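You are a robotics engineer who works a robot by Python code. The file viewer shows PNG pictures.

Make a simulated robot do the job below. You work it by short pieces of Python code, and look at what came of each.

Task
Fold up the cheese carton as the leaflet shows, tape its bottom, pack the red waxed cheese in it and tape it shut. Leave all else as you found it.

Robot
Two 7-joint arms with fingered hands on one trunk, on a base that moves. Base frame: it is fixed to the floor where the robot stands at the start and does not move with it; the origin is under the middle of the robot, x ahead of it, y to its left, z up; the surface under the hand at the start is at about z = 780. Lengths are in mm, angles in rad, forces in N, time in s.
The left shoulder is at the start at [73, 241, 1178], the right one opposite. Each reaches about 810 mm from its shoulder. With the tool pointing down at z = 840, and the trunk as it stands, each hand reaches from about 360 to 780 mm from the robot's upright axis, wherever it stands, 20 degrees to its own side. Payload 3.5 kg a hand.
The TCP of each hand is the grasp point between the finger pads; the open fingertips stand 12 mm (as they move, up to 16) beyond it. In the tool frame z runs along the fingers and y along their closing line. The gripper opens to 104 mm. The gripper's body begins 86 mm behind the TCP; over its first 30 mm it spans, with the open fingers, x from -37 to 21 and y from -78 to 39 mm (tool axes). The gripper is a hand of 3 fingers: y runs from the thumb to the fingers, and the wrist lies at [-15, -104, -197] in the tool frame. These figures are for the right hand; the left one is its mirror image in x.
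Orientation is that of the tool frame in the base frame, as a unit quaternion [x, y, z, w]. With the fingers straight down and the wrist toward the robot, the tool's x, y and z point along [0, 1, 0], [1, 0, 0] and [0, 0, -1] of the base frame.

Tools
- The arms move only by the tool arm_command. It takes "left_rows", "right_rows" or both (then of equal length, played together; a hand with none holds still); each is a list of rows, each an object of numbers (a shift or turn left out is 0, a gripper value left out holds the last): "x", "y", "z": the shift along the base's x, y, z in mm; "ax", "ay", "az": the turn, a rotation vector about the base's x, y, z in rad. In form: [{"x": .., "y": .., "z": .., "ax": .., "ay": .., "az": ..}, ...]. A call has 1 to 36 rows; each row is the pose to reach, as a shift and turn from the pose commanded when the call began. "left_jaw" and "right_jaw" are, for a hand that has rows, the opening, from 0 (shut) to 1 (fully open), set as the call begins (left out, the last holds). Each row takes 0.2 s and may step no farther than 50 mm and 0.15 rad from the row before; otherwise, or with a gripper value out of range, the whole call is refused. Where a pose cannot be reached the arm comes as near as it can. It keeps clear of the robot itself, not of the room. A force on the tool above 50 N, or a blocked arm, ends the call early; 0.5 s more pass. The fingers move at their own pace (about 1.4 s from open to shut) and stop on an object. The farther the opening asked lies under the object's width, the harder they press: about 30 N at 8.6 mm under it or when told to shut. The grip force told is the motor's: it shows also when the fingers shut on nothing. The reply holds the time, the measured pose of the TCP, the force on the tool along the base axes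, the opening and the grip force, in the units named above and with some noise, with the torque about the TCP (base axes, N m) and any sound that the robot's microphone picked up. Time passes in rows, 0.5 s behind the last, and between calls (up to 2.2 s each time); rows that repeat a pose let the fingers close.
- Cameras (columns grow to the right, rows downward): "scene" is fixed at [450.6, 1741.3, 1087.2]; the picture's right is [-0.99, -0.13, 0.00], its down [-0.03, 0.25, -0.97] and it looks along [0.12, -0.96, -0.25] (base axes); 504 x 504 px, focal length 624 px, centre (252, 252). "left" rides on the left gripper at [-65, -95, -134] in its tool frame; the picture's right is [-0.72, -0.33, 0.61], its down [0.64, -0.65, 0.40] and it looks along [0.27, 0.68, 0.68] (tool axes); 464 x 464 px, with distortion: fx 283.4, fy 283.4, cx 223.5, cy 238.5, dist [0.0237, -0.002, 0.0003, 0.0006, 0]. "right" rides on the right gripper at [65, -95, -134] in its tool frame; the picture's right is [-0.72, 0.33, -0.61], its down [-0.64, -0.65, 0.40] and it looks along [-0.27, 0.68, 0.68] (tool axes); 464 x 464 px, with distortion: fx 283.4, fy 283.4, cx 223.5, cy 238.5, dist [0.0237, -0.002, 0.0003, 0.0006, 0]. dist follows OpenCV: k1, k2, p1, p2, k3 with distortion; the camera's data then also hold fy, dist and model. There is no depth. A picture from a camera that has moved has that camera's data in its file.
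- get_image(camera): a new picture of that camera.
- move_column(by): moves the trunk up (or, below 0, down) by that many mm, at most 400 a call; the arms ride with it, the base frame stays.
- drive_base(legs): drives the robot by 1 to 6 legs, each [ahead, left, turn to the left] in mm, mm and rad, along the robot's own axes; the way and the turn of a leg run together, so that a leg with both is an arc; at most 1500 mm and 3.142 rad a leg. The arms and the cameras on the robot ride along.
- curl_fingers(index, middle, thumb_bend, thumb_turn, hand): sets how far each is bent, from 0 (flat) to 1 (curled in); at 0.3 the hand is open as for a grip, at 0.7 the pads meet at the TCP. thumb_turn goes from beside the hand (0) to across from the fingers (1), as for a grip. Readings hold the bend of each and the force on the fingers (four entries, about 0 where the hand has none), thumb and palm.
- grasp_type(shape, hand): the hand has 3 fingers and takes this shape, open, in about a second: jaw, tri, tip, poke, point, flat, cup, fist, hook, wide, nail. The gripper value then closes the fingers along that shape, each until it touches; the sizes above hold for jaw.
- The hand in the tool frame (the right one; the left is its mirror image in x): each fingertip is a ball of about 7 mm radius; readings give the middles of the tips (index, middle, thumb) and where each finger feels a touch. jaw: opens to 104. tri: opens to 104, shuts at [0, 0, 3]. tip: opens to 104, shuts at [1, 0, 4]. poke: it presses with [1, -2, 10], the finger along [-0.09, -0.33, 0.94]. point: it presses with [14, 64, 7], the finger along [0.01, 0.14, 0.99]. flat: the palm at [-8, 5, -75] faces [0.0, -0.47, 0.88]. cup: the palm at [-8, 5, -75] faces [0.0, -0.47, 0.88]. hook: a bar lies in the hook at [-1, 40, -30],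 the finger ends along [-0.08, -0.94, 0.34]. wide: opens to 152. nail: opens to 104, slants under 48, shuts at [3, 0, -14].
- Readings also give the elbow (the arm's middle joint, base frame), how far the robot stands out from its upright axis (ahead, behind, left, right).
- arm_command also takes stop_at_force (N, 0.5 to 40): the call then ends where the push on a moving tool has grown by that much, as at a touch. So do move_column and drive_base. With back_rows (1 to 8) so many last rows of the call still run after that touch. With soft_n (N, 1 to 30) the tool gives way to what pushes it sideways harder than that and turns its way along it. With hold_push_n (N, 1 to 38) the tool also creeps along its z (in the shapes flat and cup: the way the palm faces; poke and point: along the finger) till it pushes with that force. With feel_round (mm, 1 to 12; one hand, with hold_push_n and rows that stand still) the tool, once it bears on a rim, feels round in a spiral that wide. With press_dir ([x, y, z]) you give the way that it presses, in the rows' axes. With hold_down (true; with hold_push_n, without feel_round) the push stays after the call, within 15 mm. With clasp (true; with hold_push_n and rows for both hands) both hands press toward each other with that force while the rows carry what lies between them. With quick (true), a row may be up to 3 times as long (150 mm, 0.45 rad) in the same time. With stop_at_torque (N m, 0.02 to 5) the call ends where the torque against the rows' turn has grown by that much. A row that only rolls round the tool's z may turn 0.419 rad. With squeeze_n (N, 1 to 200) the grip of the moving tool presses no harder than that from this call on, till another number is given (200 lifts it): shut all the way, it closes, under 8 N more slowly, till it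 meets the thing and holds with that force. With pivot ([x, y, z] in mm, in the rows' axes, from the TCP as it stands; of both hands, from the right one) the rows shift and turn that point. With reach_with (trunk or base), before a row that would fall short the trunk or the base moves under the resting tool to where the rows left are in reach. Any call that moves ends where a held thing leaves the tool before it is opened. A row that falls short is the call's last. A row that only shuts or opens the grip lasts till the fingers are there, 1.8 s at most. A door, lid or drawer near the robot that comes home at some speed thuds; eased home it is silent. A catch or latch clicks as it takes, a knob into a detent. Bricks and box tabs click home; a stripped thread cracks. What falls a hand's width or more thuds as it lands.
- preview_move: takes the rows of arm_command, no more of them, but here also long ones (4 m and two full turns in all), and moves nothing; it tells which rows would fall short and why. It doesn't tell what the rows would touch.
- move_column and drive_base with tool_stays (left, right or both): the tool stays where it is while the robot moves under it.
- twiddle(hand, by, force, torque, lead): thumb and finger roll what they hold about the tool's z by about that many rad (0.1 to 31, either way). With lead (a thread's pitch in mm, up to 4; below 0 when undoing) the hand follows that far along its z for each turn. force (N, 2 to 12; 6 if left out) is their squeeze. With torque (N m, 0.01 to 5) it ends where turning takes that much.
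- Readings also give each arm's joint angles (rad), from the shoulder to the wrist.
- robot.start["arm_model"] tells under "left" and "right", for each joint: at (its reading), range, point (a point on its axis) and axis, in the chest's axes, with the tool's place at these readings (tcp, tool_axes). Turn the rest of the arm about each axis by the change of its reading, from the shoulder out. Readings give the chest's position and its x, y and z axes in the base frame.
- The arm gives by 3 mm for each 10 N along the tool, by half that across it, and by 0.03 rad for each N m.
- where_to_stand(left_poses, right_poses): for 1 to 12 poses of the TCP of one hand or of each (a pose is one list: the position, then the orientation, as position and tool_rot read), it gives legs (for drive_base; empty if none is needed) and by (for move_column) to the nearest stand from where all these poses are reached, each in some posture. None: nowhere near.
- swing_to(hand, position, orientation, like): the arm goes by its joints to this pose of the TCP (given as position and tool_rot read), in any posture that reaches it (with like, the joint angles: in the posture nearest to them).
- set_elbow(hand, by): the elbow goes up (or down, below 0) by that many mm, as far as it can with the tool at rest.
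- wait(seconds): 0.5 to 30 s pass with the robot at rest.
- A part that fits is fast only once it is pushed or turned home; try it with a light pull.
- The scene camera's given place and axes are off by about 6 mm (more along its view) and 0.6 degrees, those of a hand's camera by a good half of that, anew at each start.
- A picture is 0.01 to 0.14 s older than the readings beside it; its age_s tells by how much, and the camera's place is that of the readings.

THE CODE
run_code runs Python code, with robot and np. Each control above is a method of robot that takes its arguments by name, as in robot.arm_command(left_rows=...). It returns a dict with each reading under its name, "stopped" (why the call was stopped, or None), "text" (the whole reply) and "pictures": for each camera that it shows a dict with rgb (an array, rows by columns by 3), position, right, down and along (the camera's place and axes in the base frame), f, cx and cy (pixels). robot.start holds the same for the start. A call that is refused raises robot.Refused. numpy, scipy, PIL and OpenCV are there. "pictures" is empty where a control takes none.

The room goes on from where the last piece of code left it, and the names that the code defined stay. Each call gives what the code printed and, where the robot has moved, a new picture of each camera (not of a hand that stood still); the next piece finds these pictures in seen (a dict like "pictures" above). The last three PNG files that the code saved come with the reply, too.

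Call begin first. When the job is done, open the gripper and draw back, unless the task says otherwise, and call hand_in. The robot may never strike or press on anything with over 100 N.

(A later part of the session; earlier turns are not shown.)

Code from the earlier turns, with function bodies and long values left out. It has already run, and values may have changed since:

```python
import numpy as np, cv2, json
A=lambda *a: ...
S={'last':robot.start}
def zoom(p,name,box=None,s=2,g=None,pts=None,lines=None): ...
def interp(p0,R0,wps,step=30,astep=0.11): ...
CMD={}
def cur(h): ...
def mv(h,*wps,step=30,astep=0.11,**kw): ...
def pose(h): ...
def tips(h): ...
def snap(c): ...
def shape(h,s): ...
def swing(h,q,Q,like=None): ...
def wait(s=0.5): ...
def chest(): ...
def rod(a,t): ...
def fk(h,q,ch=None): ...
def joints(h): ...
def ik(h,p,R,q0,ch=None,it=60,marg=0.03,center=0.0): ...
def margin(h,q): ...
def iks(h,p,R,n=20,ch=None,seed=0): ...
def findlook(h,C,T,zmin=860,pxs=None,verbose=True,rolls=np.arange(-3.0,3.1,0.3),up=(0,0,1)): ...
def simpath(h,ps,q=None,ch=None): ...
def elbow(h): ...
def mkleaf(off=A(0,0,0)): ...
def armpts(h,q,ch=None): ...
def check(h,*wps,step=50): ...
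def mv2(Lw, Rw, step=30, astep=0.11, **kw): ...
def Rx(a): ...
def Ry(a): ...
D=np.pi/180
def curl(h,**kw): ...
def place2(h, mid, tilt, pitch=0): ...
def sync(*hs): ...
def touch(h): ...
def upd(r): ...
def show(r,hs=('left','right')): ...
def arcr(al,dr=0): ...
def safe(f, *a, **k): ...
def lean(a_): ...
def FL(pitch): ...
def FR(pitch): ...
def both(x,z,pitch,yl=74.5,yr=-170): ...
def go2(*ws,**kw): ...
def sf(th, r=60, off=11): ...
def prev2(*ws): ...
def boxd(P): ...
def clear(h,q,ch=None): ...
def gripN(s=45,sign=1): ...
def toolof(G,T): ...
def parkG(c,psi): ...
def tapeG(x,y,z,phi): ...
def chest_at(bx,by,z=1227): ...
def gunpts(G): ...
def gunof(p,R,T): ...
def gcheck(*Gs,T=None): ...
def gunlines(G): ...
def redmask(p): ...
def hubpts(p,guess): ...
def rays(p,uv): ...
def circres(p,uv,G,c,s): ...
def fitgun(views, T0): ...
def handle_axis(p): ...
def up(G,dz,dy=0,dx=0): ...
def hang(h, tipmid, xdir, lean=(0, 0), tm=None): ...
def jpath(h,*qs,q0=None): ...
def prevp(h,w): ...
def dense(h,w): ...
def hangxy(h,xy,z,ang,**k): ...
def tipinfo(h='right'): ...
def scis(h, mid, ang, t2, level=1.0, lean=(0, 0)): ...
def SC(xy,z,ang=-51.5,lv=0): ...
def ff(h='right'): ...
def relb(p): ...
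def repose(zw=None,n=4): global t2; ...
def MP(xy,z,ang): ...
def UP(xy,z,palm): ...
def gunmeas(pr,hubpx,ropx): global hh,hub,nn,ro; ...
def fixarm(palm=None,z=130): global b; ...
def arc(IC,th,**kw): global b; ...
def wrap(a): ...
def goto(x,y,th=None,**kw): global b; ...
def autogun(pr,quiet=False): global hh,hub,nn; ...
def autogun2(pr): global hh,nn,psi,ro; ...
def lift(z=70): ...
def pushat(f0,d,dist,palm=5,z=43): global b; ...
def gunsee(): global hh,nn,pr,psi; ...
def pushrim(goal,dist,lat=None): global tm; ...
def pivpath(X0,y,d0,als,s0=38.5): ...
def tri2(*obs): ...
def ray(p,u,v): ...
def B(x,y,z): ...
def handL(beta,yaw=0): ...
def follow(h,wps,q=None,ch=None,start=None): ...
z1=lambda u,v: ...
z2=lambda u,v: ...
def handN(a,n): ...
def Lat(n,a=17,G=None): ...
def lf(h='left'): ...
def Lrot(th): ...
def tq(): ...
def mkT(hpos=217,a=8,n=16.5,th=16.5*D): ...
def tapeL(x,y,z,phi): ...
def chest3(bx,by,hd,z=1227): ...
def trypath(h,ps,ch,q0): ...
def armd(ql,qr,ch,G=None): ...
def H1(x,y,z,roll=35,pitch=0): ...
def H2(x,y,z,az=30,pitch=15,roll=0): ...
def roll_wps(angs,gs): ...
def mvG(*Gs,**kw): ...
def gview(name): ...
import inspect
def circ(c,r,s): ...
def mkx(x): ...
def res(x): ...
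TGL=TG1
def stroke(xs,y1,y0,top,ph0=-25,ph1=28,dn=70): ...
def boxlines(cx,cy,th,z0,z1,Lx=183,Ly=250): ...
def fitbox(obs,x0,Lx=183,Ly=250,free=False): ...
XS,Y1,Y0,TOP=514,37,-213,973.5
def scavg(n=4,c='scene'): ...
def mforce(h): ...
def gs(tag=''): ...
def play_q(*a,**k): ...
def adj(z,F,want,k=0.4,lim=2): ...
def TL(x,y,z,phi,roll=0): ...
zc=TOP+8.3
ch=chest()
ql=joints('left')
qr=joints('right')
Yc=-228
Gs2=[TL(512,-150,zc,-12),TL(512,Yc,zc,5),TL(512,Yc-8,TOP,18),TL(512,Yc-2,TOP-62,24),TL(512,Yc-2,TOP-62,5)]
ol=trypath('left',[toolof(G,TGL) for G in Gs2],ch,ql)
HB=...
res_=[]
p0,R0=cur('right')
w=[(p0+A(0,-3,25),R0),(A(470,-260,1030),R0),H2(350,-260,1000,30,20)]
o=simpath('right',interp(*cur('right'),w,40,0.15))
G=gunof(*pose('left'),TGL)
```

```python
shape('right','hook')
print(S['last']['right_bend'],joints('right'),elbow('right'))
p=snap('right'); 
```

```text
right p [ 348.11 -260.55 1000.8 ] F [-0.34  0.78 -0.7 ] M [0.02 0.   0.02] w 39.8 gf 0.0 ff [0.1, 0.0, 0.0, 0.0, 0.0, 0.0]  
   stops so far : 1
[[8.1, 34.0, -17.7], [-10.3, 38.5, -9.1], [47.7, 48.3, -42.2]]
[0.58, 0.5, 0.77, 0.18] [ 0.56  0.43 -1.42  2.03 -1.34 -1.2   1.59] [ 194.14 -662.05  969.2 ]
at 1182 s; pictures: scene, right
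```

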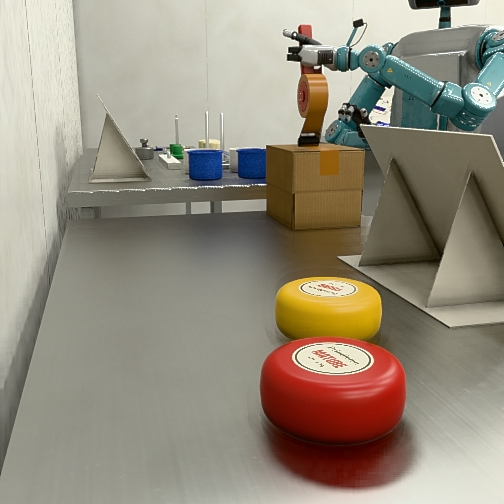

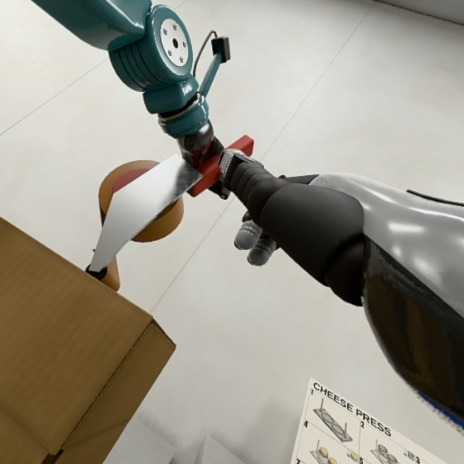

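```python
TI,TM=A(8.1,34,-17.7),A(-10.3,38.5,-9.1)
def H3(x,y,dz,az,pitch,roll=0):
    R=H2(0,0,0,az,pitch,roll)[1]; a,b_=R@TI,R@TM; m=(a+b_)/2; m[2]=min(a[2],b_[2])-9
    return A(x,y,TOP+dz)-m,R
HB=[(A(x,y,z),r) for x in(-16,12) for y,z,r in((0,-88,14),(25,-75,12),(-25,-105,16),(-40,-125,14))]+[(A(47.7,48.3,-42.2),9),(A(45,25,-58),11),(A(38,0,-78),14),(A(25,-22,-98),16),(A(65,-95,-134),28),(A(-15,-104,-197),55),(A(-12,-70,-160),42)]
def boxdist(P,lo=A(419,-215,780),hi=A(606,30,TOP)): return np.linalg.norm(np.maximum(0,np.maximum(lo-P,P-hi)),axis=-1)
qr=joints('right'); res_=[]
for x in(440,452,465):
  for y in(-185,-150):
    for az in(10,25,40,55):
      for pitch,roll in((-10,0),(0,0),(10,0),(20,0),(0,25),(10,25),(20,25),(0,-25),(10,-25)):
        p,R=H3(x,y,0,az,pitch,roll)
        db=min(boxdist(p+R@c)-r for c,r in HB)
        if db<0: continue
        q,e,ea,pts=ik('right',p,R,qr,ch,center=0.3,it=40)
        if e>2 or ea>0.02: continue
        d=[armd(o[0],q,ch,G) for o,G in zip(ol,Gs2)]
        gd=min((np.linalg.norm(gunpts(G)[:,None]-(p+np.array([TI,TM,A(47.7,48.3,-42.2),A(0,62,-40)])@R.T)[None],axis=2)).min() for G in Gs2)
        res_.append((min(k[0] for k in d),round(gd),round(db),clear('right',q,ch)[1],x,y,az,pitch,roll,round(margin('right',q),2),np.round(pts[3]).tolist(),np.round(pts[5]).tolist()))
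res_.sort(key=lambda r:-r[0])
for x in(440,452,465):
    for r_ in [r_ for r_ in res_ if r_[4]==x][:7]: print(r_)
```

```text
(66, 40, 17, 46, 440, -150, 25, 0, 0, 0.14, [189.0, -452.0, 1004.0], [279.0, -240.0, 844.0])
(66, 38, 5, 6, 440, -150, 40, 0, 0, 0.3, [220.0, -492.0, 1003.0], [308.0, -279.0, 844.0])
(65, 41, 4, 29, 440, -150, 40, 0, -25, 0.5, [259.0, -541.0, 1020.0], [345.0, -323.0, 867.0])
(64, 42, 17, 29, 440, -150, 25, 0, -25, 0.44, [233.0, -530.0, 998.0], [304.0, -293.0, 867.0])
(64, 38, 9, 66, 440, -150, 40, 0, 25, 0.12, [188.0, -454.0, 1002.0], [269.0, -232.0, 851.0])
(62, 39, 2, 54, 440, -150, 55, 10, -25, 0.39, [295.0, -571.0, 1058.0], [383.0, -357.0, 900.0])
(61, 44, 8, 77, 440, -150, 10, 0, -25, 0.3, [204.0, -495.0, 990.0], [271.0, -253.0, 867.0])
(73, 28, 5, 31, 452, -150, 25, 0, 0, 0.1, [188.0, -439.0, 1012.0], [291.0, -240.0, 844.0])
(69, 31, 6, 29, 452, -150, 25, 0, -25, 0.42, [236.0, -524.0, 1003.0], [316.0, -293.0, 867.0])
(64, 29, 8, 66, 452, -185, 25, 0, 25, 0.07, [174.0, -434.0, 1007.0], [265.0, -220.0, 851.0])
(64, 28, 6, 52, 452, -185, 40, 0, 25, 0.18, [204.0, -499.0, 988.0], [281.0, -267.0, 851.0])
(63, 28, 8, 46, 452, -185, 10, 0, 0, 0.08, [178.0, -438.0, 1006.0], [273.0, -231.0, 844.0])
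(63, 27, 7, 31, 452, -185, 25, 0, 0, 0.31, [207.0, -499.0, 990.0], [291.0, -275.0, 844.0])
(63, 27, 10, 6, 452, -185, 40, 0, 0, 0.38, [234.0, -530.0, 999.0], [320.0, -314.0, 844.0])
(66, 19, 1, 37, 465, -185, 40, 0, 25, 0.13, [208.0, -492.0, 994.0], [294.0, -267.0, 851.0])
(64, 18, 2, 39, 465, -185, 40, 10, 0, 0.57, [242.0, -569.0, 998.0], [316.0, -328.0, 877.0])
(64, 18, 1, 7, 465, -185, 55, 0, 0, 0.03, [267.0, -522.0, 1035.0], [370.0, -344.0, 845.0])
(63, 17, 3, 73, 465, -185, 25, 10, 0, 0.43, [213.0, -534.0, 982.0], [285.0, -284.0, 877.0])
(62, 19, 5, 39, 465, -185, 55, 10, 0, 0.21, [274.0, -581.0, 1029.0], [358.0, -361.0, 877.0])
(61, 17, 1, 54, 465, -185, 40, 10, -25, 0.71, [275.0, -605.0, 1029.0], [356.0, -370.0, 900.0])
(60, 20, 9, 48, 465, -185, 55, 10, 25, 0.19, [239.0, -574.0, 994.0], [309.0, -325.0, 886.0])
at 1182 s; pictures: none, as the robot has not moved
```

```python
hp=lambda dz,x=452:H3(x,-168,dz,25,10,0)
print(min(boxdist(hp(0)[0]+hp(0)[1]@c)-r for c,r in HB))
check('right',H3(370,-215,35,25,10),hp(25),hp(0))
mv('right',H3(370,-215,35,25,10),hp(25),quiet=True)
mv('right',hp(-6),step=4,stop_at_force=11); ff(); print(tips('right'))
gs()
```

```text
8.15890505815377
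right maxerr 0.0 0.0 margin 0.37 clear leaf/table [443  73 -11] q [ 0.72 -0.03 -1.35  1.04 -1.64 -1.19  2.16] elbow [ 204.92 -519.24  979.99]
    every row is in reach
right p [ 456.43 -164.77  941.9 ] F [0.87 0.3  2.6 ] M [-0.02  0.05 -0.03] w 39.8 gf 0.1 ff [2.3, 0.5, 0.1, 0.0, 0.0, 0.0] touch [array([ 443.65, -162.31,  973.23]), array([ 457.2 , -175.74,  974.45]), None]
   stops so far : 1
ff [2.3, 0.5, 0.1, 0.0, 0.0, 0.0] F [0.9 0.3 2.6] tipsW [[443.7, -161.6, 979.7], [457.1, -175.2, 979.8]] {'right_touch': [[7.6, 29.1, -15.7], [-10.3, 31.4, -9.4], None]}
[[ 443.75 -161.59  979.66]
 [ 457.09 -175.23  979.81]
 [ 406.84 -134.33  997.38]]
 rol [ 510.6 -118.9  985.2] dev [-1.4  6.1  3.4] phi -17.1 Fe [-0.4  1.   7. ] Me [0.69 0.18 0.03] rxF [ 0.71  0.28 -0.  ] ff [19.0, 20.6, 23.7, 17.2] | R [0.9 0.3 2.6] []
at 1186 s; pictures: scene, right
```

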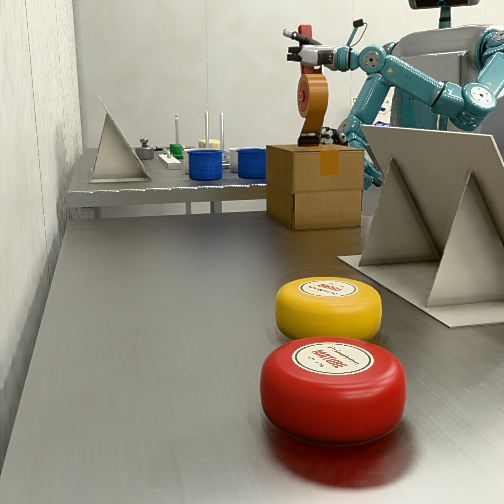

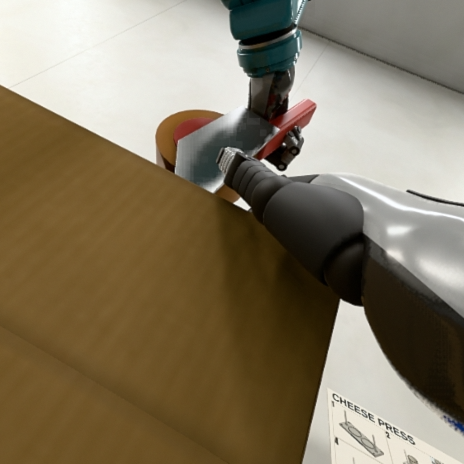

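```python
import io,contextlib
def q_(f,*a,**k):
    with contextlib.redirect_stdout(io.StringIO()): r=f(*a,**k)
    if r['stopped']: print('STOPPED',r['stopped'])
    return r
for dz in (-9,-12,-15,-18):
    q_(mv,'right',hp(dz),step=2,hold=3); print(dz,np.round(mforce('right'),1),S['last']['right_finger forces'],np.round(tips('right')[:2],1).tolist())
    if mforce('right')[2]>12: break
gs()
```

```text
-9 [ 0.2 -0.7  6.8] [7.3, 0.6, 0.0, 0.1, 0.0, 0.0] [[443.5, -161.5, 979.0], [456.6, -175.7, 979.9]]
-12 [ 0.2 -1.2 12.9] [11.5, 1.7, 0.0, 0.1, 0.0, 0.1] [[444.6, -161.2, 978.4], [456.8, -174.8, 979.3]]
 rol [ 511.9 -120.5  985.5] dev [-0.1  4.5  3.7] phi -17.0 Fe [0.3 0.4 6.5] Me [0.64 0.1  0.  ] rxF [ 0.55  0.1  -0.04] ff [19.2, 20.6, 23.5, 17.4] | R [ 0.2 -1.2 12.9] []
at 1188 s; pictures: scene
```

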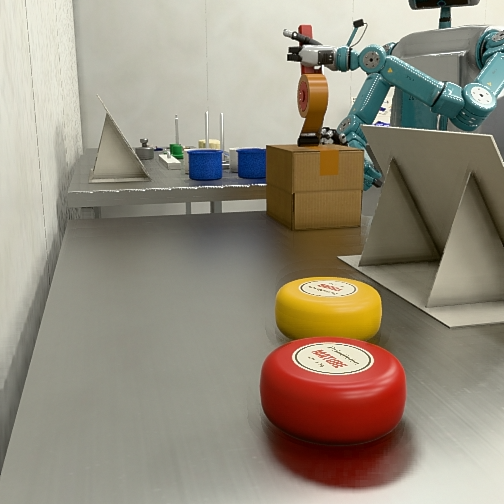

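```python
zc=TOP+8.0
for y,ph in ((-140,-15),(-155,-11),(-170,-7),(-185,-3),(-197,0),(-205,2),(-211,3),(-217,4),(-222,5)):
    r=play_q(TL(512,y,zc,ph,1),step=3.5,astep=0.02,hold=3); Fe,Me=gs((y,round(zc-TOP,1)))
    if r['stopped'] or Me[0]>1.4 or Fe[1]<-0.8: break
    zc=adj(zc,Fe[2],6.5,k=0.5,lim=1.2)-0.6
print(armd(joints('left'),joints('right'),chest()))
s=scavg(); zoom(s,'a.png',box=(255,80,375,200),s=7.5,g=5)
p=snap('right'); zoom(p,'b.png',s=2)
```

```text
(-140, 8.0) rol [ 513.4 -135.4  984.2] dev [1.4 4.6 2.7] phi -14.0 Fe [-0.1  1.1  6.8] Me [0.73 0.11 0.  ] rxF [ 0.79  0.21 -0.02] ff [19.7, 20.5, 22.7, 18.8] | R [ 0.9  0.1 15.5] ['rip']
(-155, np.float64(7.5)) rol [ 510.4 -150.3  985.1] dev [-1.6  4.7  4.1] phi -10.3 Fe [-0.2  0.   4. ] Me [0.42 0.06 0.03] rxF [0.39 0.16 0.02] ff [19.0, 21.1, 24.6, 15.6] | R [ 0.3 -0.6 16.5] ['rip']
(-170, np.float64(5.7)) rol [ 512.  -165.3  983.1] dev [-0.   4.7  3.9] phi -6.0 Fe [-0.1  0.3  5.7] Me [0.64 0.08 0.04] rxF [0.7  0.18 0.01] ff [19.6, 20.8, 23.1, 17.8] | R [ 0.5 -0.3 16.5] ['rip']
(-185, np.float64(4.7)) rol [ 511.3 -180.5  981.8] dev [-0.7  4.5  3.6] phi -2.2 Fe [-0.   0.1  4.8] Me [ 0.66  0.05 -0.02] rxF [0.63 0.14 0.  ] ff [20.0, 20.8, 22.4, 19.1] | R [ 0.5 -0.3 16.2] []
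(-197, np.float64(3.3)) rol [ 511.2 -191.7  983. ] dev [-0.8  5.3  6.2] phi 1.1 Fe [0.1 0.4 4.9] Me [0.74 0.05 0.  ] rxF [ 0.76  0.12 -0.02] ff [20.4, 20.7, 21.6, 20.6] | R [ 0.6 -0.6 16.6] ['rip']
(-205, np.float64(1.9)) rol [ 510.5 -199.5  981.3] dev [-1.5  5.5  6. ] phi 3.4 Fe [-0.  -0.1  6.3] Me [0.95 0.1  0.04] rxF [0.91 0.17 0.  ] ff [20.4, 20.5, 20.9, 21.4] | R [ 0.8 -0.5 16.5] []
(-211, np.float64(1.2)) rol [ 509.8 -204.   980.8] dev [-2.2  7.   6.1] phi 4.5 Fe [-0.   0.2  5.9] Me [ 0.91  0.04 -0.01] rxF [ 0.93  0.16 -0.  ] ff [20.7, 20.7, 19.9, 22.6] | R [ 0.3 -0.2 16.5] []
(-217, np.float64(0.3)) rol [ 511.5 -210.4  980. ] dev [-0.5  6.6  6.2] phi 5.5 Fe [-0.1  0.3  6.1] Me [1.01 0.12 0.02] rxF [1.   0.18 0.01] ff [20.8, 20.8, 19.4, 23.7] | R [-0.  -0.8 15.7] ['rip']
(-222, np.float64(-0.5)) rol [ 511.8 -216.6  980.2] dev [-0.2  5.4  7.1] phi 6.5 Fe [0.3 0.1 6.7] Me [1.08 0.09 0.04] rxF [ 1.06  0.12 -0.05] ff [21.0, 20.7, 18.8, 24.6] | R [-0.2 -0.7 16.1] []
(107, 999)
at 1206 s; pictures: scene, left, a.png, b.png
```

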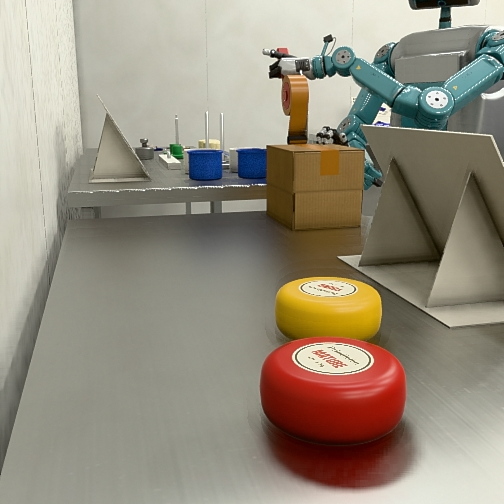

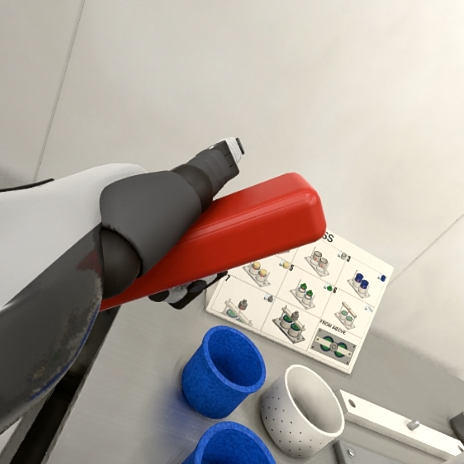

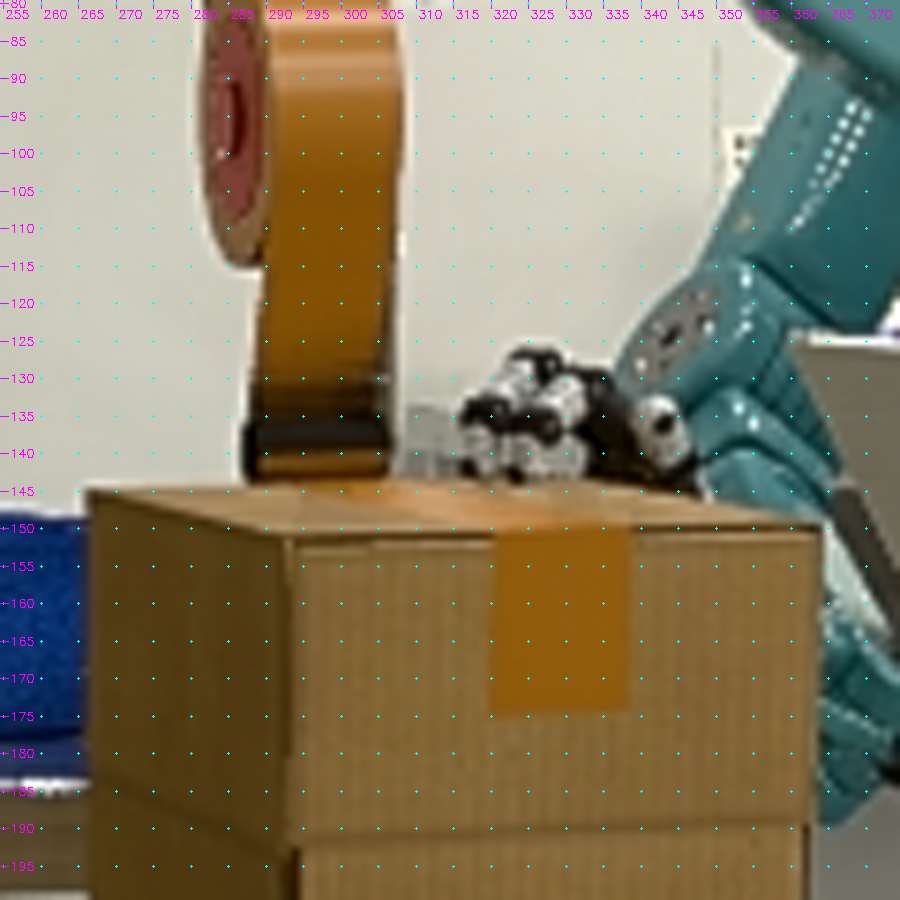

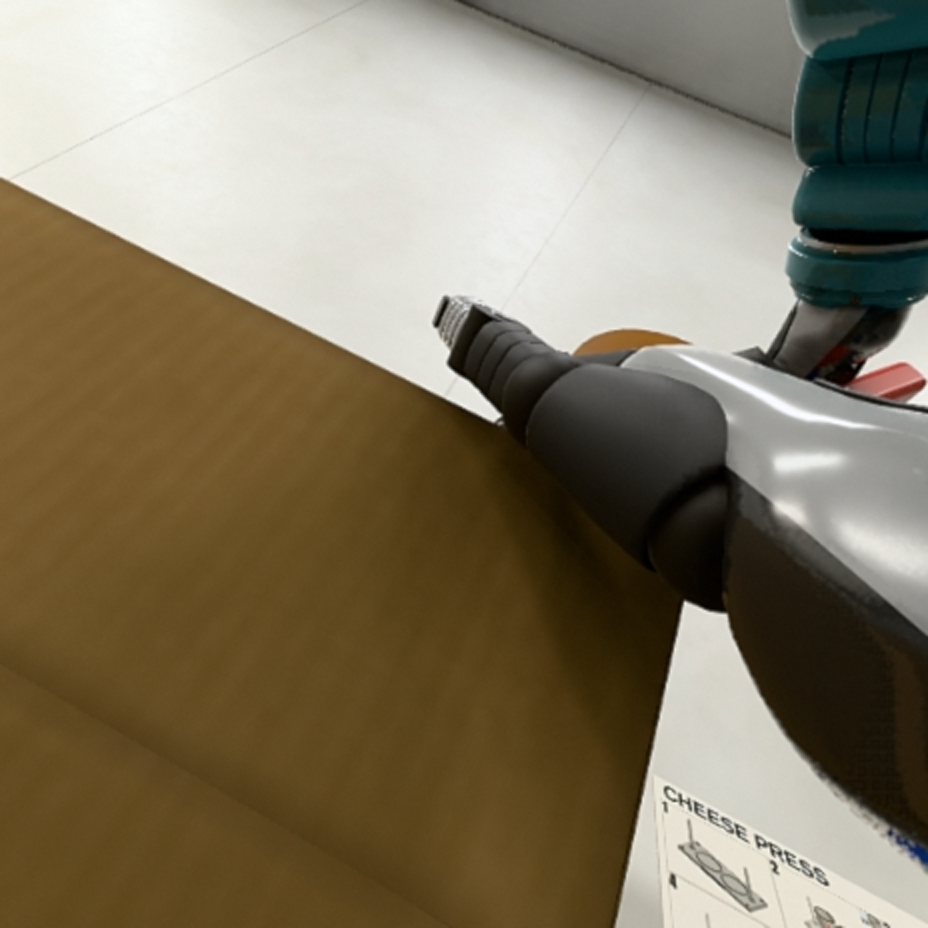

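```python
def cmdG(y,z,phi,Fy,Fz,x=512,roll=1):
    # true roller (y,z) and force on it -> commanded pose
    c,s=np.cos(phi*D),np.sin(phi*D); fw=A(-c,-s); up=A(-s,c)
    off=-16.6*fw+7.1*up
    r=-(88*fw+201*up); t=A(-r[1],r[0])/np.linalg.norm(r)     # moves roller backward
    com=r+(33*fw+128*up); mg=-4.05*com[0]/220-(-4.05*(-(88*A(-.906,.423)+201*A(.423,.906))+(33*A(-.906,.423)+128*A(.423,.906)))[0]/220)
    F=A(Fy,Fz); d=3.7*t*(t@F+mg)+0.25*F
    p=A(y,z)-off-d
    return TL(x,p[0],p[1],phi,roll)
print(cmdG(49,TOP-45,-25,4.5,0)[0],cmdG(0,TOP+12,-25,0.6,5.9)[0]-A(0,0,TOP),cmdG(-190,TOP+12,5,0.2,6.5)[0]-A(0,0,TOP))
c0=gunof(*CMD['left'],TGL)[0]; yt=-190+(c0[1]-cmdG(-190,TOP+12,5,0.2,6.5)[0][1]); dz=c0[2]-cmdG(-190,TOP+12,5,0.2,6.5)[0][2]; print(yt,dz)
```

```text
[512.    13.19 929.47] [512.   -19.89  11.15] [ 512.   -214.13   -2.6 ]
-197.86687127622645 2.1447247818208552
at 1206 s; pictures: none, as the robot has not moved
```

```python
dz=2.0
for y,ph in ((-199,11),(-200,17),(-201,23),(-205,24),(-209,24)):
    r=play_q(cmdG(y,TOP+12+dz,ph,0.3,5.5),step=3,astep=0.02,hold=3); Fe,Me=gs((y,ph,round(dz,1)))
    if r['stopped'] or Me[0]>1.45 or Fe[1]<-1.2: break
    dz+=np.clip((Fe[2]-5.5)*1.0,-1.5,1.5)
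print(armd(joints('left'),joints('right'),chest()),joints('left'))
s=scavg(); zoom(s,'a.png',box=(255,80,375,200),s=7.5,g=5)
```

```text
(-199, 11, 2.0) rol [ 508.6 -215.7  978.1] dev [-3.4  5.8  7.4] phi 12.6 Fe [ 0.1 -0.1  6.9] Me [ 1.16  0.06 -0.04] rxF [ 1.18  0.17 -0.01] ff [21.2, 20.7, 18.4, 25.2] | R [ 0.2 -0.  16.3] []
(-200, 17, np.float64(3.4)) rol [ 511.8 -216.8  977.6] dev [-0.2  4.9  8.5] phi 18.6 Fe [ 0.1 -0.   5.9] Me [ 1.19  0.14 -0.01] rxF [ 1.12  0.14 -0.02] ff [21.8, 20.7, 17.4, 26.9] | R [ 0.5 -1.2 16.1] []
(-201, 23, np.float64(3.8)) rol [ 511.3 -215.4  975.3] dev [-0.7  6.1  8.8] phi 24.8 Fe [0.3 0.1 5.3] Me [ 1.14  0.04 -0.06] rxF [ 1.11  0.1  -0.06] ff [21.8, 20.9, 17.0, 27.0] | R [ 0.5 -0.9 16.3] []
(-205, 24, np.float64(3.6)) rol [ 510.9 -219.8  974. ] dev [-1.1  5.4  8.1] phi 25.6 Fe [-0.1  0.4  5.8] Me [1.28 0.08 0.02] rxF [1.25 0.15 0.  ] ff [22.1, 20.9, 16.2, 28.6] | R [-0.  -0.8 16.4] []
(-209, 24, np.float64(3.9)) rol [ 510.2 -227.3  973.2] dev [-1.8  1.9  7. ] phi 25.4 Fe [-0.  -2.9  6.5] Me [ 1.09  0.2  -0.03] rxF [0.99 0.18 0.08] ff [20.6, 20.8, 20.8, 21.2] | R [ 0.6  0.5 16.3] []
(108, 999) [ 1.28 -0.03 -1.21  1.39  0.28 -0.84  1.87]
at 1217 s; pictures: scene, left, a.png
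```

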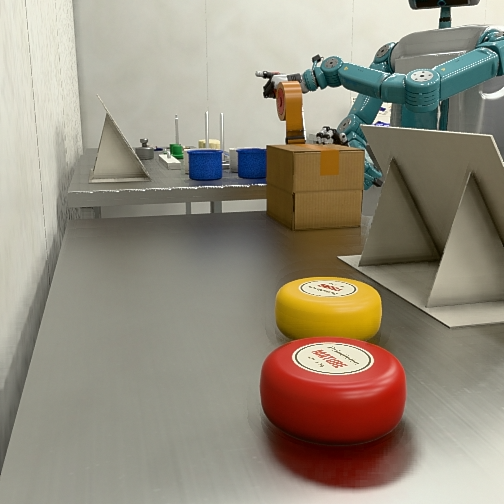

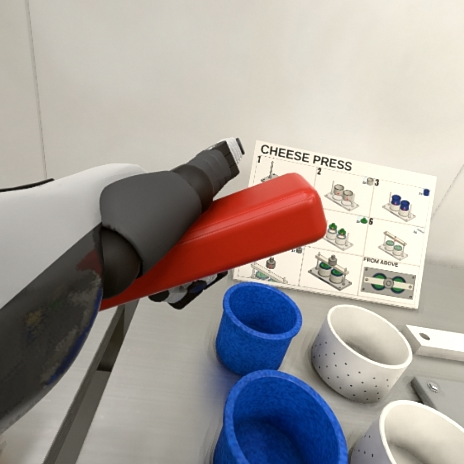

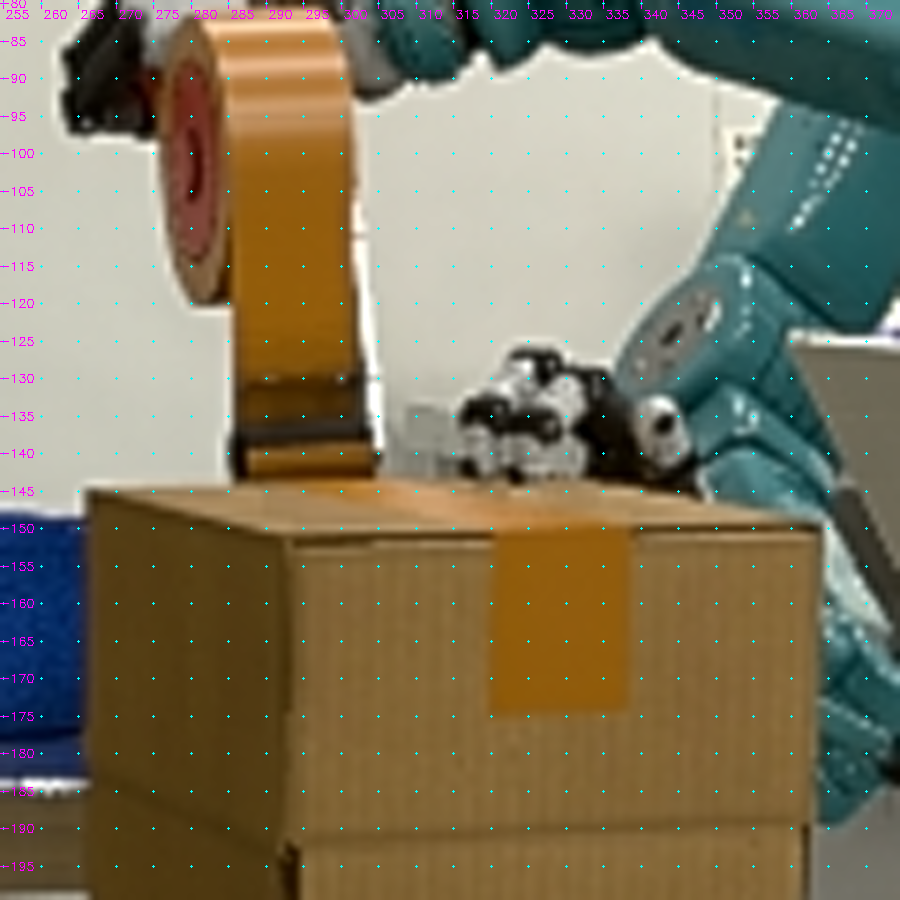

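```python
c=gunof(*CMD['left'],TGL)[0][1:].copy(); ph=24
for i in range(12):
    F=Fe[1:]; N=np.linalg.norm(F); n=F/N if N>1.2 else A(-1,0); al=np.arctan2(n[1],n[0])/D%360
    if al>172 and N>3.8: break
    tg=A(-n[1],n[0]); c=c+tg*1.5+n*np.clip((N-4.8)*(0.4 if al<150 else 1.3),-3,1.0)
    ph=min(28,ph+0.6)
    r=play_q(TL(512,c[0],c[1],ph,1),step=2,astep=0.02,hold=3); Fe,Me=gs((np.round(c,1).tolist(),round(al),round(N,1)))
    if r['stopped'] or abs(Me[0])>1.45: break
s=scavg(); zoom(s,'a.png',box=(255,80,375,200),s=7.5,g=5)
```

```text
([-230.9, 966.4], 114, np.float64(7.1)) rol [ 511.2 -229.5  971.3] dev [-0.8  1.4  4.9] phi 25.3 Fe [-0.3 -2.5  4.7] Me [0.68 0.09 0.18] rxF [0.67 0.16 0.13] ff [18.6, 20.3, 23.2, 14.9] | R [-0.3 -0.3 16.4] []
([-232.4, 965.9], 118, np.float64(5.3)) rol [ 510.6 -231.8  971.1] dev [-1.4  0.6  5.2] phi 25.8 Fe [-0.3 -2.7  5.8] Me [0.85 0.12 0.06] rxF [0.87 0.19 0.14] ff [19.2, 19.8, 21.8, 17.1] | R [ 0.1  0.4 15.7] []
([-234.0, 965.8], 115, np.float64(6.4)) rol [ 512.3 -233.1  967.6] dev [0.3 0.9 1.8] phi 26.0 Fe [ 0.  -0.2 -0.2] Me [-0.01 -0.02  0.01] rxF [-0.06 -0.01  0.  ] ff [17.8, 20.6, 28.4, 6.7] | R [-0.  -0.3 16.6] []
([-231.0, 964.3], 180, np.float64(0.3)) rol [ 513.3 -229.4  966.1] dev [1.3 1.6 1.8] phi 26.3 Fe [-0.1 -1.5 -0.1] Me [-0.21 -0.01  0.03] rxF [-0.21  0.01  0.06] ff [17.7, 21.7, 32.0, 3.0] | R [-0.2 -0.2 16.3] []
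([-227.9, 963.0], 184, np.float64(1.5)) rol [ 510.1 -228.7  961.8] dev [-1.9 -0.8 -1.3] phi 26.5 Fe [ 0.3 -2.7  0.1] Me [-0.33 -0.05  0.06] rxF [-0.31 -0.03  0.02] ff [17.9, 22.4, 34.2, 1.3] | R [-0.2  0.  16.4] []
([-225.3, 961.5], 179, np.float64(2.7)) rol [ 511.4 -226.2  959.6] dev [-0.6 -0.9 -1.9] phi 27.0 Fe [-0.  -3.3  0.4] Me [-0.35 -0.01  0.08] rxF [-0.31  0.01  0.09] ff [18.7, 23.0, 36.1, 0.6] | R [-0.2  0.  16.9] []
([-223.6, 959.8], 173, np.float64(3.4)) rol [ 513.  -225.1  958.6] dev [ 1.  -1.5 -1.1] phi 27.3 Fe [ 0.1 -3.4  0.1] Me [-0.41 -0.02  0.13] rxF [-0.37 -0.01  0.06] ff [19.1, 23.4, 36.9, 0.4] | R [-0.2  0.1 16.7] []
([-221.7, 958.2], 179, np.float64(3.4)) rol [ 512.3 -224.   956.2] dev [ 0.3 -2.3 -2. ] phi 27.1 Fe [-0.2 -3.6  0.5] Me [-0.43 -0.04  0.12] rxF [-0.32  0.04  0.13] ff [19.5, 23.7, 37.8, 0.2] | R [-0.3  0.1 16.7] []
([-220.4, 956.5], 173, np.float64(3.6)) rol [ 511.7 -222.1  955.9] dev [-0.3 -1.6 -0.6] phi 27.1 Fe [-0.2 -3.8  0.3] Me [-0.42 -0.06  0.15] rxF [-0.38  0.03  0.13] ff [19.8, 24.1, 38.5, 0.1] | R [ 0.2  0.6 16.7] ['rip']
at 1228 s; pictures: scene, left, a.png
```

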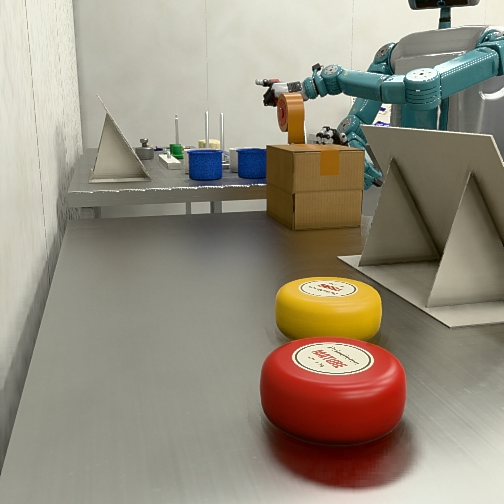

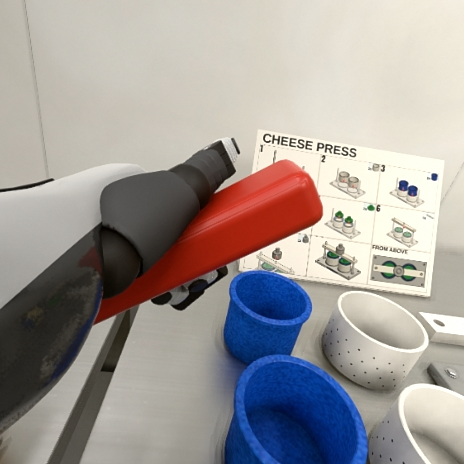

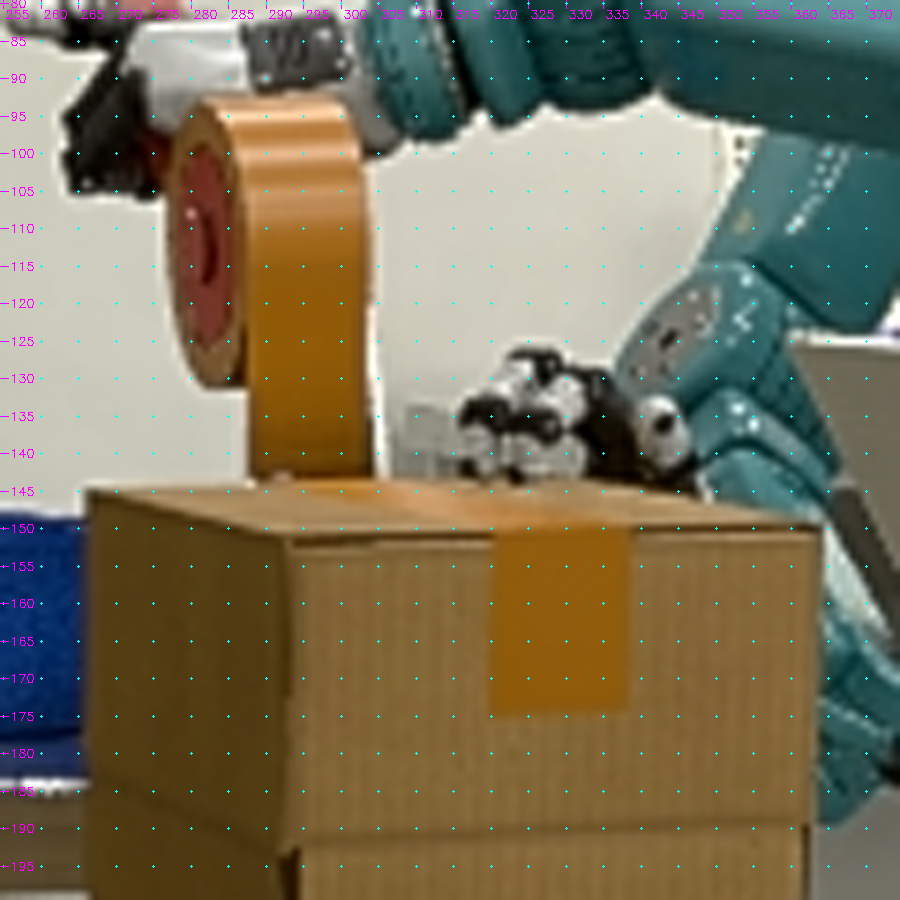

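```python
ph=30
for i in range(5):
    c[0]+=np.clip((4.3+Fe[1])*3,-1.5,2.0); c[1]-=6
    r=play_q(TL(512,c[0],c[1],ph,1),step=2,astep=0.02,hold=3); Fe,Me=gs(np.round(c,1).tolist())
    if r['stopped'] or abs(Me[0])>0.8: break
print(armd(joints('left'),joints('right'),chest()),joints('left'))
s=scavg(); zoom(s,'a.png',box=(255,80,375,200),s=7.5,g=5)
p=snap('right'); zoom(p,'b.png',s=2)
```

```text
[-218.9, 950.5] rol [ 510.8 -220.4  947.8] dev [-1.2 -1.5 -2.8] phi 29.4 Fe [ 0.3 -4.9  0.3] Me [-0.45 -0.06  0.16] rxF [-0.47 -0.03  0.05] ff [20.7, 25.3, 40.2, 0.0] | R [-0.1  0.7 16.5] []
[-220.4, 944.5] rol [ 512.1 -220.5  944. ] dev [ 0.1 -0.1 -0.6] phi 29.5 Fe [ 0.1 -4.   0.5] Me [-0.42 -0.02  0.15] rxF [-0.33  0.01  0.09] ff [20.3, 23.5, 38.4, 0.0] | R [-0.1  0.3 16.3] []
[-219.6, 938.5] rol [ 510.5 -221.6  938.4] dev [-1.5 -1.9 -0.1] phi 29.5 Fe [ 0.4 -4.7  0.7] Me [-0.48  0.    0.17] rxF [-0.35 -0.02  0.04] ff [20.4, 24.9, 39.7, 0.1] | R [ 0.   0.7 16.2] ['rip']
[-220.9, 932.5] rol [ 511.7 -221.   931.8] dev [-0.3 -0.2 -0.8] phi 29.5 Fe [-0.2 -3.7  0.1] Me [-0.47 -0.01  0.15] rxF [-0.38  0.02  0.14] ff [20.3, 24.0, 38.8, 0.0] | R [ 0.6 -0.1 16.5] []
[-219.0, 926.5] rol [ 511.4 -220.9  925.3] dev [-0.6 -1.9 -1.2] phi 29.4 Fe [ 0.  -4.  -0.1] Me [-0.43 -0.02  0.19] rxF [-0.46 -0.01  0.09] ff [20.5, 24.8, 39.7, 0.0] | R [ 0.7  0.7 17. ] []
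(78, 999) [ 1.25 -0.03 -1.35  1.32  0.17 -0.77  1.98]
at 1237 s; pictures: scene, left, a.png, b.png
```

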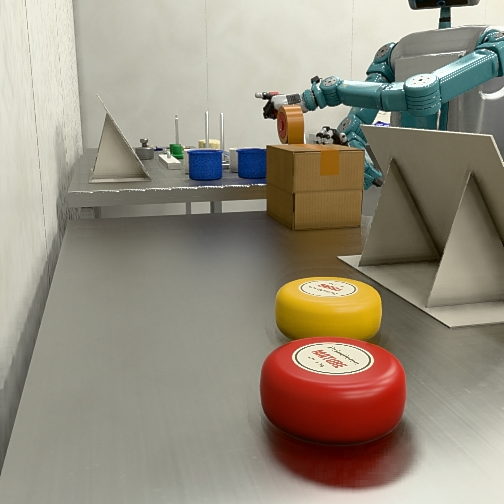

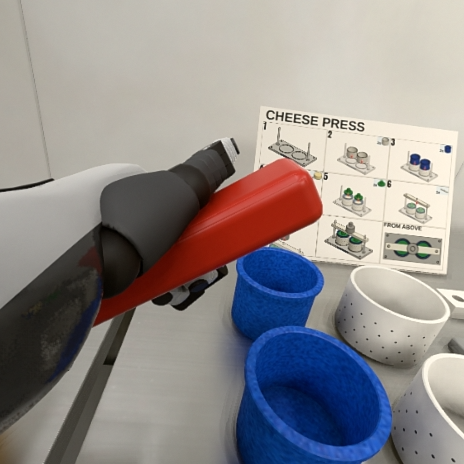

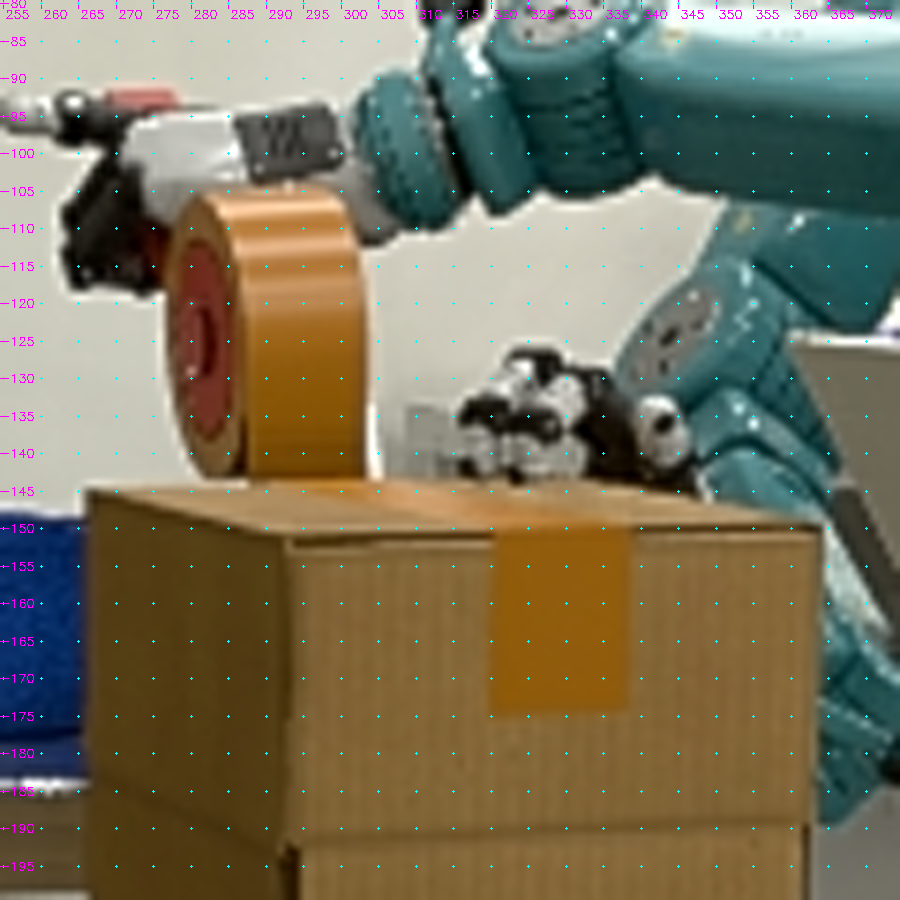

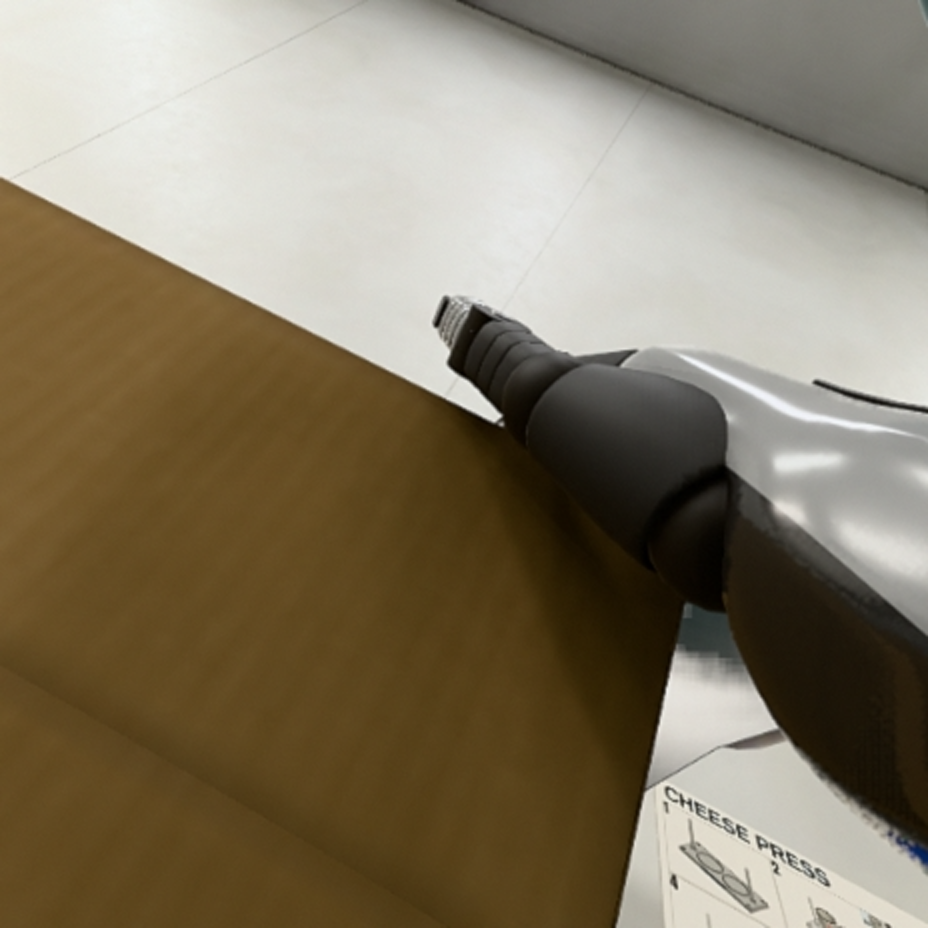

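```python
for i in range(2):
    c[0]+=np.clip((4.3+Fe[1])*3,-1.5,2.0); c[1]-=5
    r=play_q(TL(512,c[0],c[1],30,1),step=2,astep=0.02,hold=3); Fe,Me=gs(np.round(c,1).tolist())
snd=lambda:[v for k,v in S['last'].items() if 'sound' in k or 'hear' in k]
for ph in (26,22,19,16,13,10):
    c[0]+=np.clip((4.0+Fe[1])*3,-1.5,2.0)+0.6; c[1]-=0.4
    r=play_q(TL(512,c[0],c[1],ph,1),step=2,astep=0.02,hold=3); Fe,Me=gs((np.round(c,1).tolist(),ph))
    if r['stopped'] or abs(Me[0])>0.8 or (snd() and snd()!=['rip']): break
s=scavg(); zoom(s,'a.png',box=(255,80,375,200),s=7.5,g=5)
```

```text
[-218.1, 921.5] rol [ 511.3 -219.8  920.1] dev [-0.7 -1.6 -1.4] phi 29.4 Fe [ 0.2 -4.8  0.9] Me [-0.5   0.01  0.2 ] rxF [-0.33 -0.    0.07] ff [20.7, 25.4, 40.4, 0.0] | R [ 0.1  0.4 16.6] []
[-219.6, 916.5] rol [ 512.  -219.4  914.6] dev [ 0.   0.2 -2. ] phi 29.4 Fe [-0.  -3.7  0. ] Me [-0.43 -0.05  0.14] rxF [-0.39  0.    0.1 ] ff [20.3, 23.8, 38.9, 0.0] | R [ 0.2  0.1 16.4] []
([-218.2, 916.1], 26) rol [ 510.7 -219.4  915.2] dev [-1.3 -1.2 -1. ] phi 25.4 Fe [ 0.3 -4.   0.3] Me [-0.5   0.01  0.15] rxF [-0.43 -0.02  0.05] ff [20.4, 24.6, 39.6, 0.0] | R [ 0.1  0.7 16.6] []
([-217.6, 915.7], 22) rol [ 511.1 -219.   913.4] dev [-0.9 -1.4 -2.3] phi 21.4 Fe [-0.1 -3.5 -0. ] Me [-0.48 -0.02  0.11] rxF [-0.48  0.01  0.1 ] ff [20.2, 23.7, 38.7, 0.0] | R [-0.1  0.3 16.4] []
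([-215.5, 915.3], 19) rol [ 510.9 -216.2  914.6] dev [-1.1 -0.7 -0.8] phi 18.4 Fe [-0.4 -3.2 -0.4] Me [-0.63 -0.05  0.16] rxF [-0.55  0.04  0.16] ff [20.7, 25.7, 40.6, 0.0] | R [-0.5  0.2 16.5] []
([-212.9, 914.9], 16) rol [ 511.3 -215.9  915.3] dev [-0.7 -3.   0.4] phi 15.7 Fe [-0.6 -7.6  2.6] Me [-0.36  0.09  0.26] rxF [-0.7   0.16  0.31] ff [20.9, 26.2, 40.1, 0.2] | R [ 0.5  2.4 16.5] []
([-213.8, 914.5], 13) rol [ 510.5 -217.8  916.5] dev [-1.5 -4.   1.9] phi 12.5 Fe [ 0.  -9.   4.2] Me [-0.24  0.12  0.29] rxF [-0.75  0.11  0.24] ff [20.9, 25.6, 39.4, 0.0] | R [ 0.7  2.1 16.2] []
([-214.7, 914.1], 10) rol [ 510.7 -219.4  916.2] dev [-1.3 -4.7  2.1] phi 9.5 Fe [-0.4 -8.7  4.8] Me [-0.28  0.15  0.26] rxF [-0.73  0.2   0.3 ] ff [20.8, 25.8, 39.5, 0.0] | R [ 0.8  2.6 15.6] []
at 1253 s; pictures: scene, left, a.png
```

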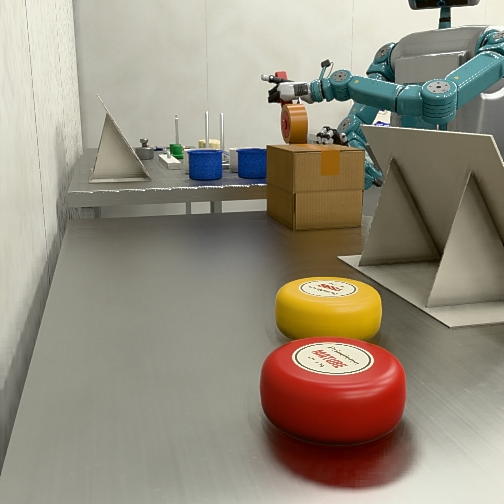

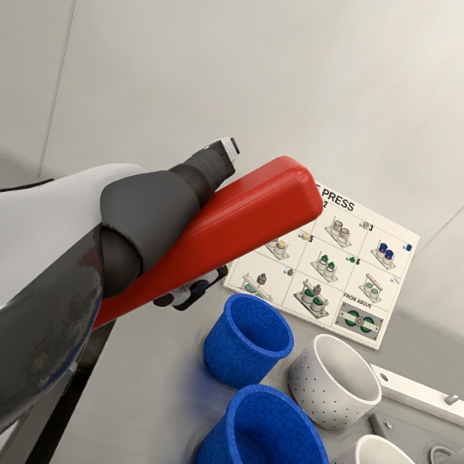

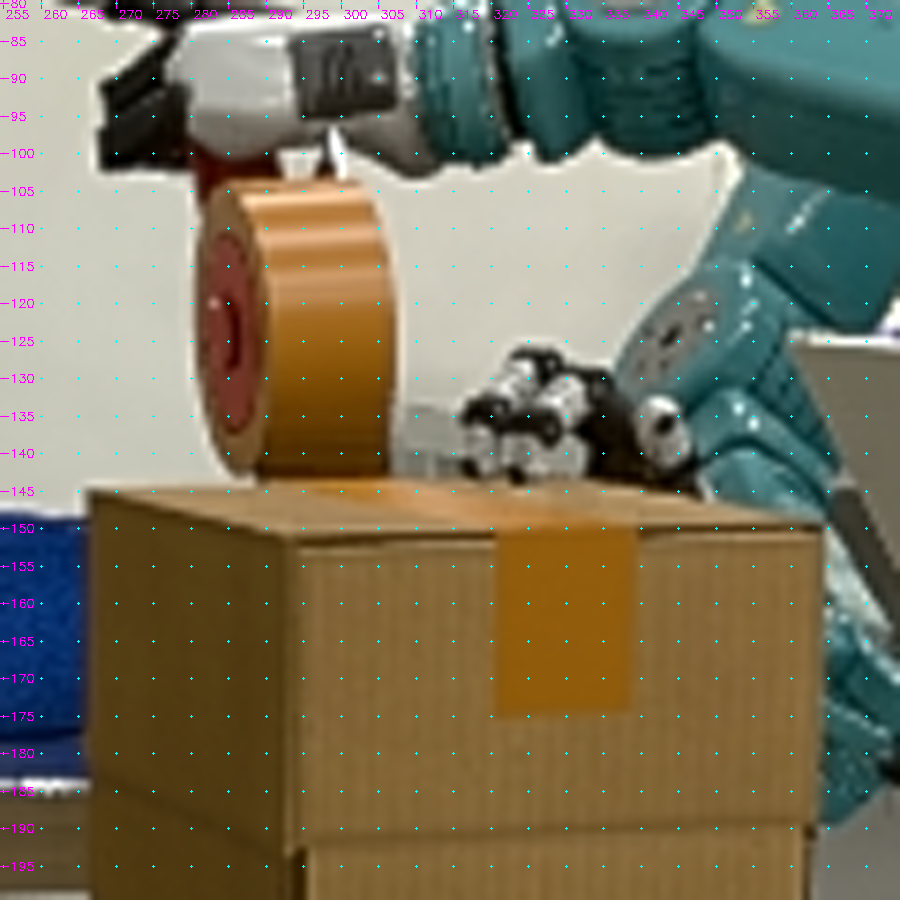

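```python
for y,ph in ((-218,17),(-222,21),(-229,22),(-234,22)):
    c[0]=y
    r=play_q(TL(512,c[0],c[1],ph,1),step=2,astep=0.02,hold=3); Fe,Me=gs((np.round(c,1).tolist(),ph))
q_(mv,'right',hp(15),step=5); 
w=[H3(385,-205,22,25,10)]
check('right',*w); q_(mv,'right',*w); gs()
p=snap('right'); zoom(p,'b.png',s=2)
```

```text
([-218.0, 914.1], 17) rol [ 510.4 -216.6  914.8] dev [-1.6  1.4  0.6] phi 16.7 Fe [-0.3 -2.3  0.4] Me [-0.36 -0.04  0.11] rxF [-0.28  0.06  0.12] ff [18.1, 21.9, 35.5, 0.0] | R [-0.3  1.5 16.3] []
([-222.0, 914.1], 21) rol [ 512.7 -220.3  913.9] dev [ 0.7  1.7 -0.3] phi 21.0 Fe [ 0.3 -1.8 -0.1] Me [-0.33 -0.    0.06] rxF [-0.27 -0.05 -0.02] ff [17.7, 21.1, 34.4, 0.1] | R [ 0.3  1.  16.8] []
([-229.0, 914.1], 22) rol [ 511.3 -227.5  914.4] dev [-0.7  1.5  0.2] phi 21.9 Fe [-0.  -0.6 -0.2] Me [-0.14 -0.05  0.  ] rxF [-0.12 -0.    0.02] ff [17.6, 19.7, 31.8, 2.0] | R [ 0.7  1.3 17.2] []
([-234.0, 914.1], 22) rol [ 512.2 -232.1  914.3] dev [0.2 1.9 0.1] phi 21.9 Fe [-0.2 -0.4  0.1] Me [-0.07 -0.01 -0.03] rxF [-0.03  0.02  0.04] ff [18.7, 19.5, 31.0, 4.0] | R [ 0.4  1.7 16.9] []
right maxerr 0.0 0.0 margin 0.49 clear leaf/table [467 127  22] q [ 0.6   0.15 -1.39  1.48 -1.62 -1.24  1.89] elbow [ 189.71 -577.69  958.48]
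    every row is in reach
 rol [ 513.6 -230.7  914.6] dev [1.6 3.3 0.4] phi 21.9 Fe [-0.2  0.4  0.5] Me [-0.05 -0.02  0.  ] rxF [0.16 0.04 0.02] ff [18.8, 19.6, 31.0, 4.0] | R [ 0.  -0.5  0.7] []
at 1265 s; pictures: scene, right, left, b.png
```

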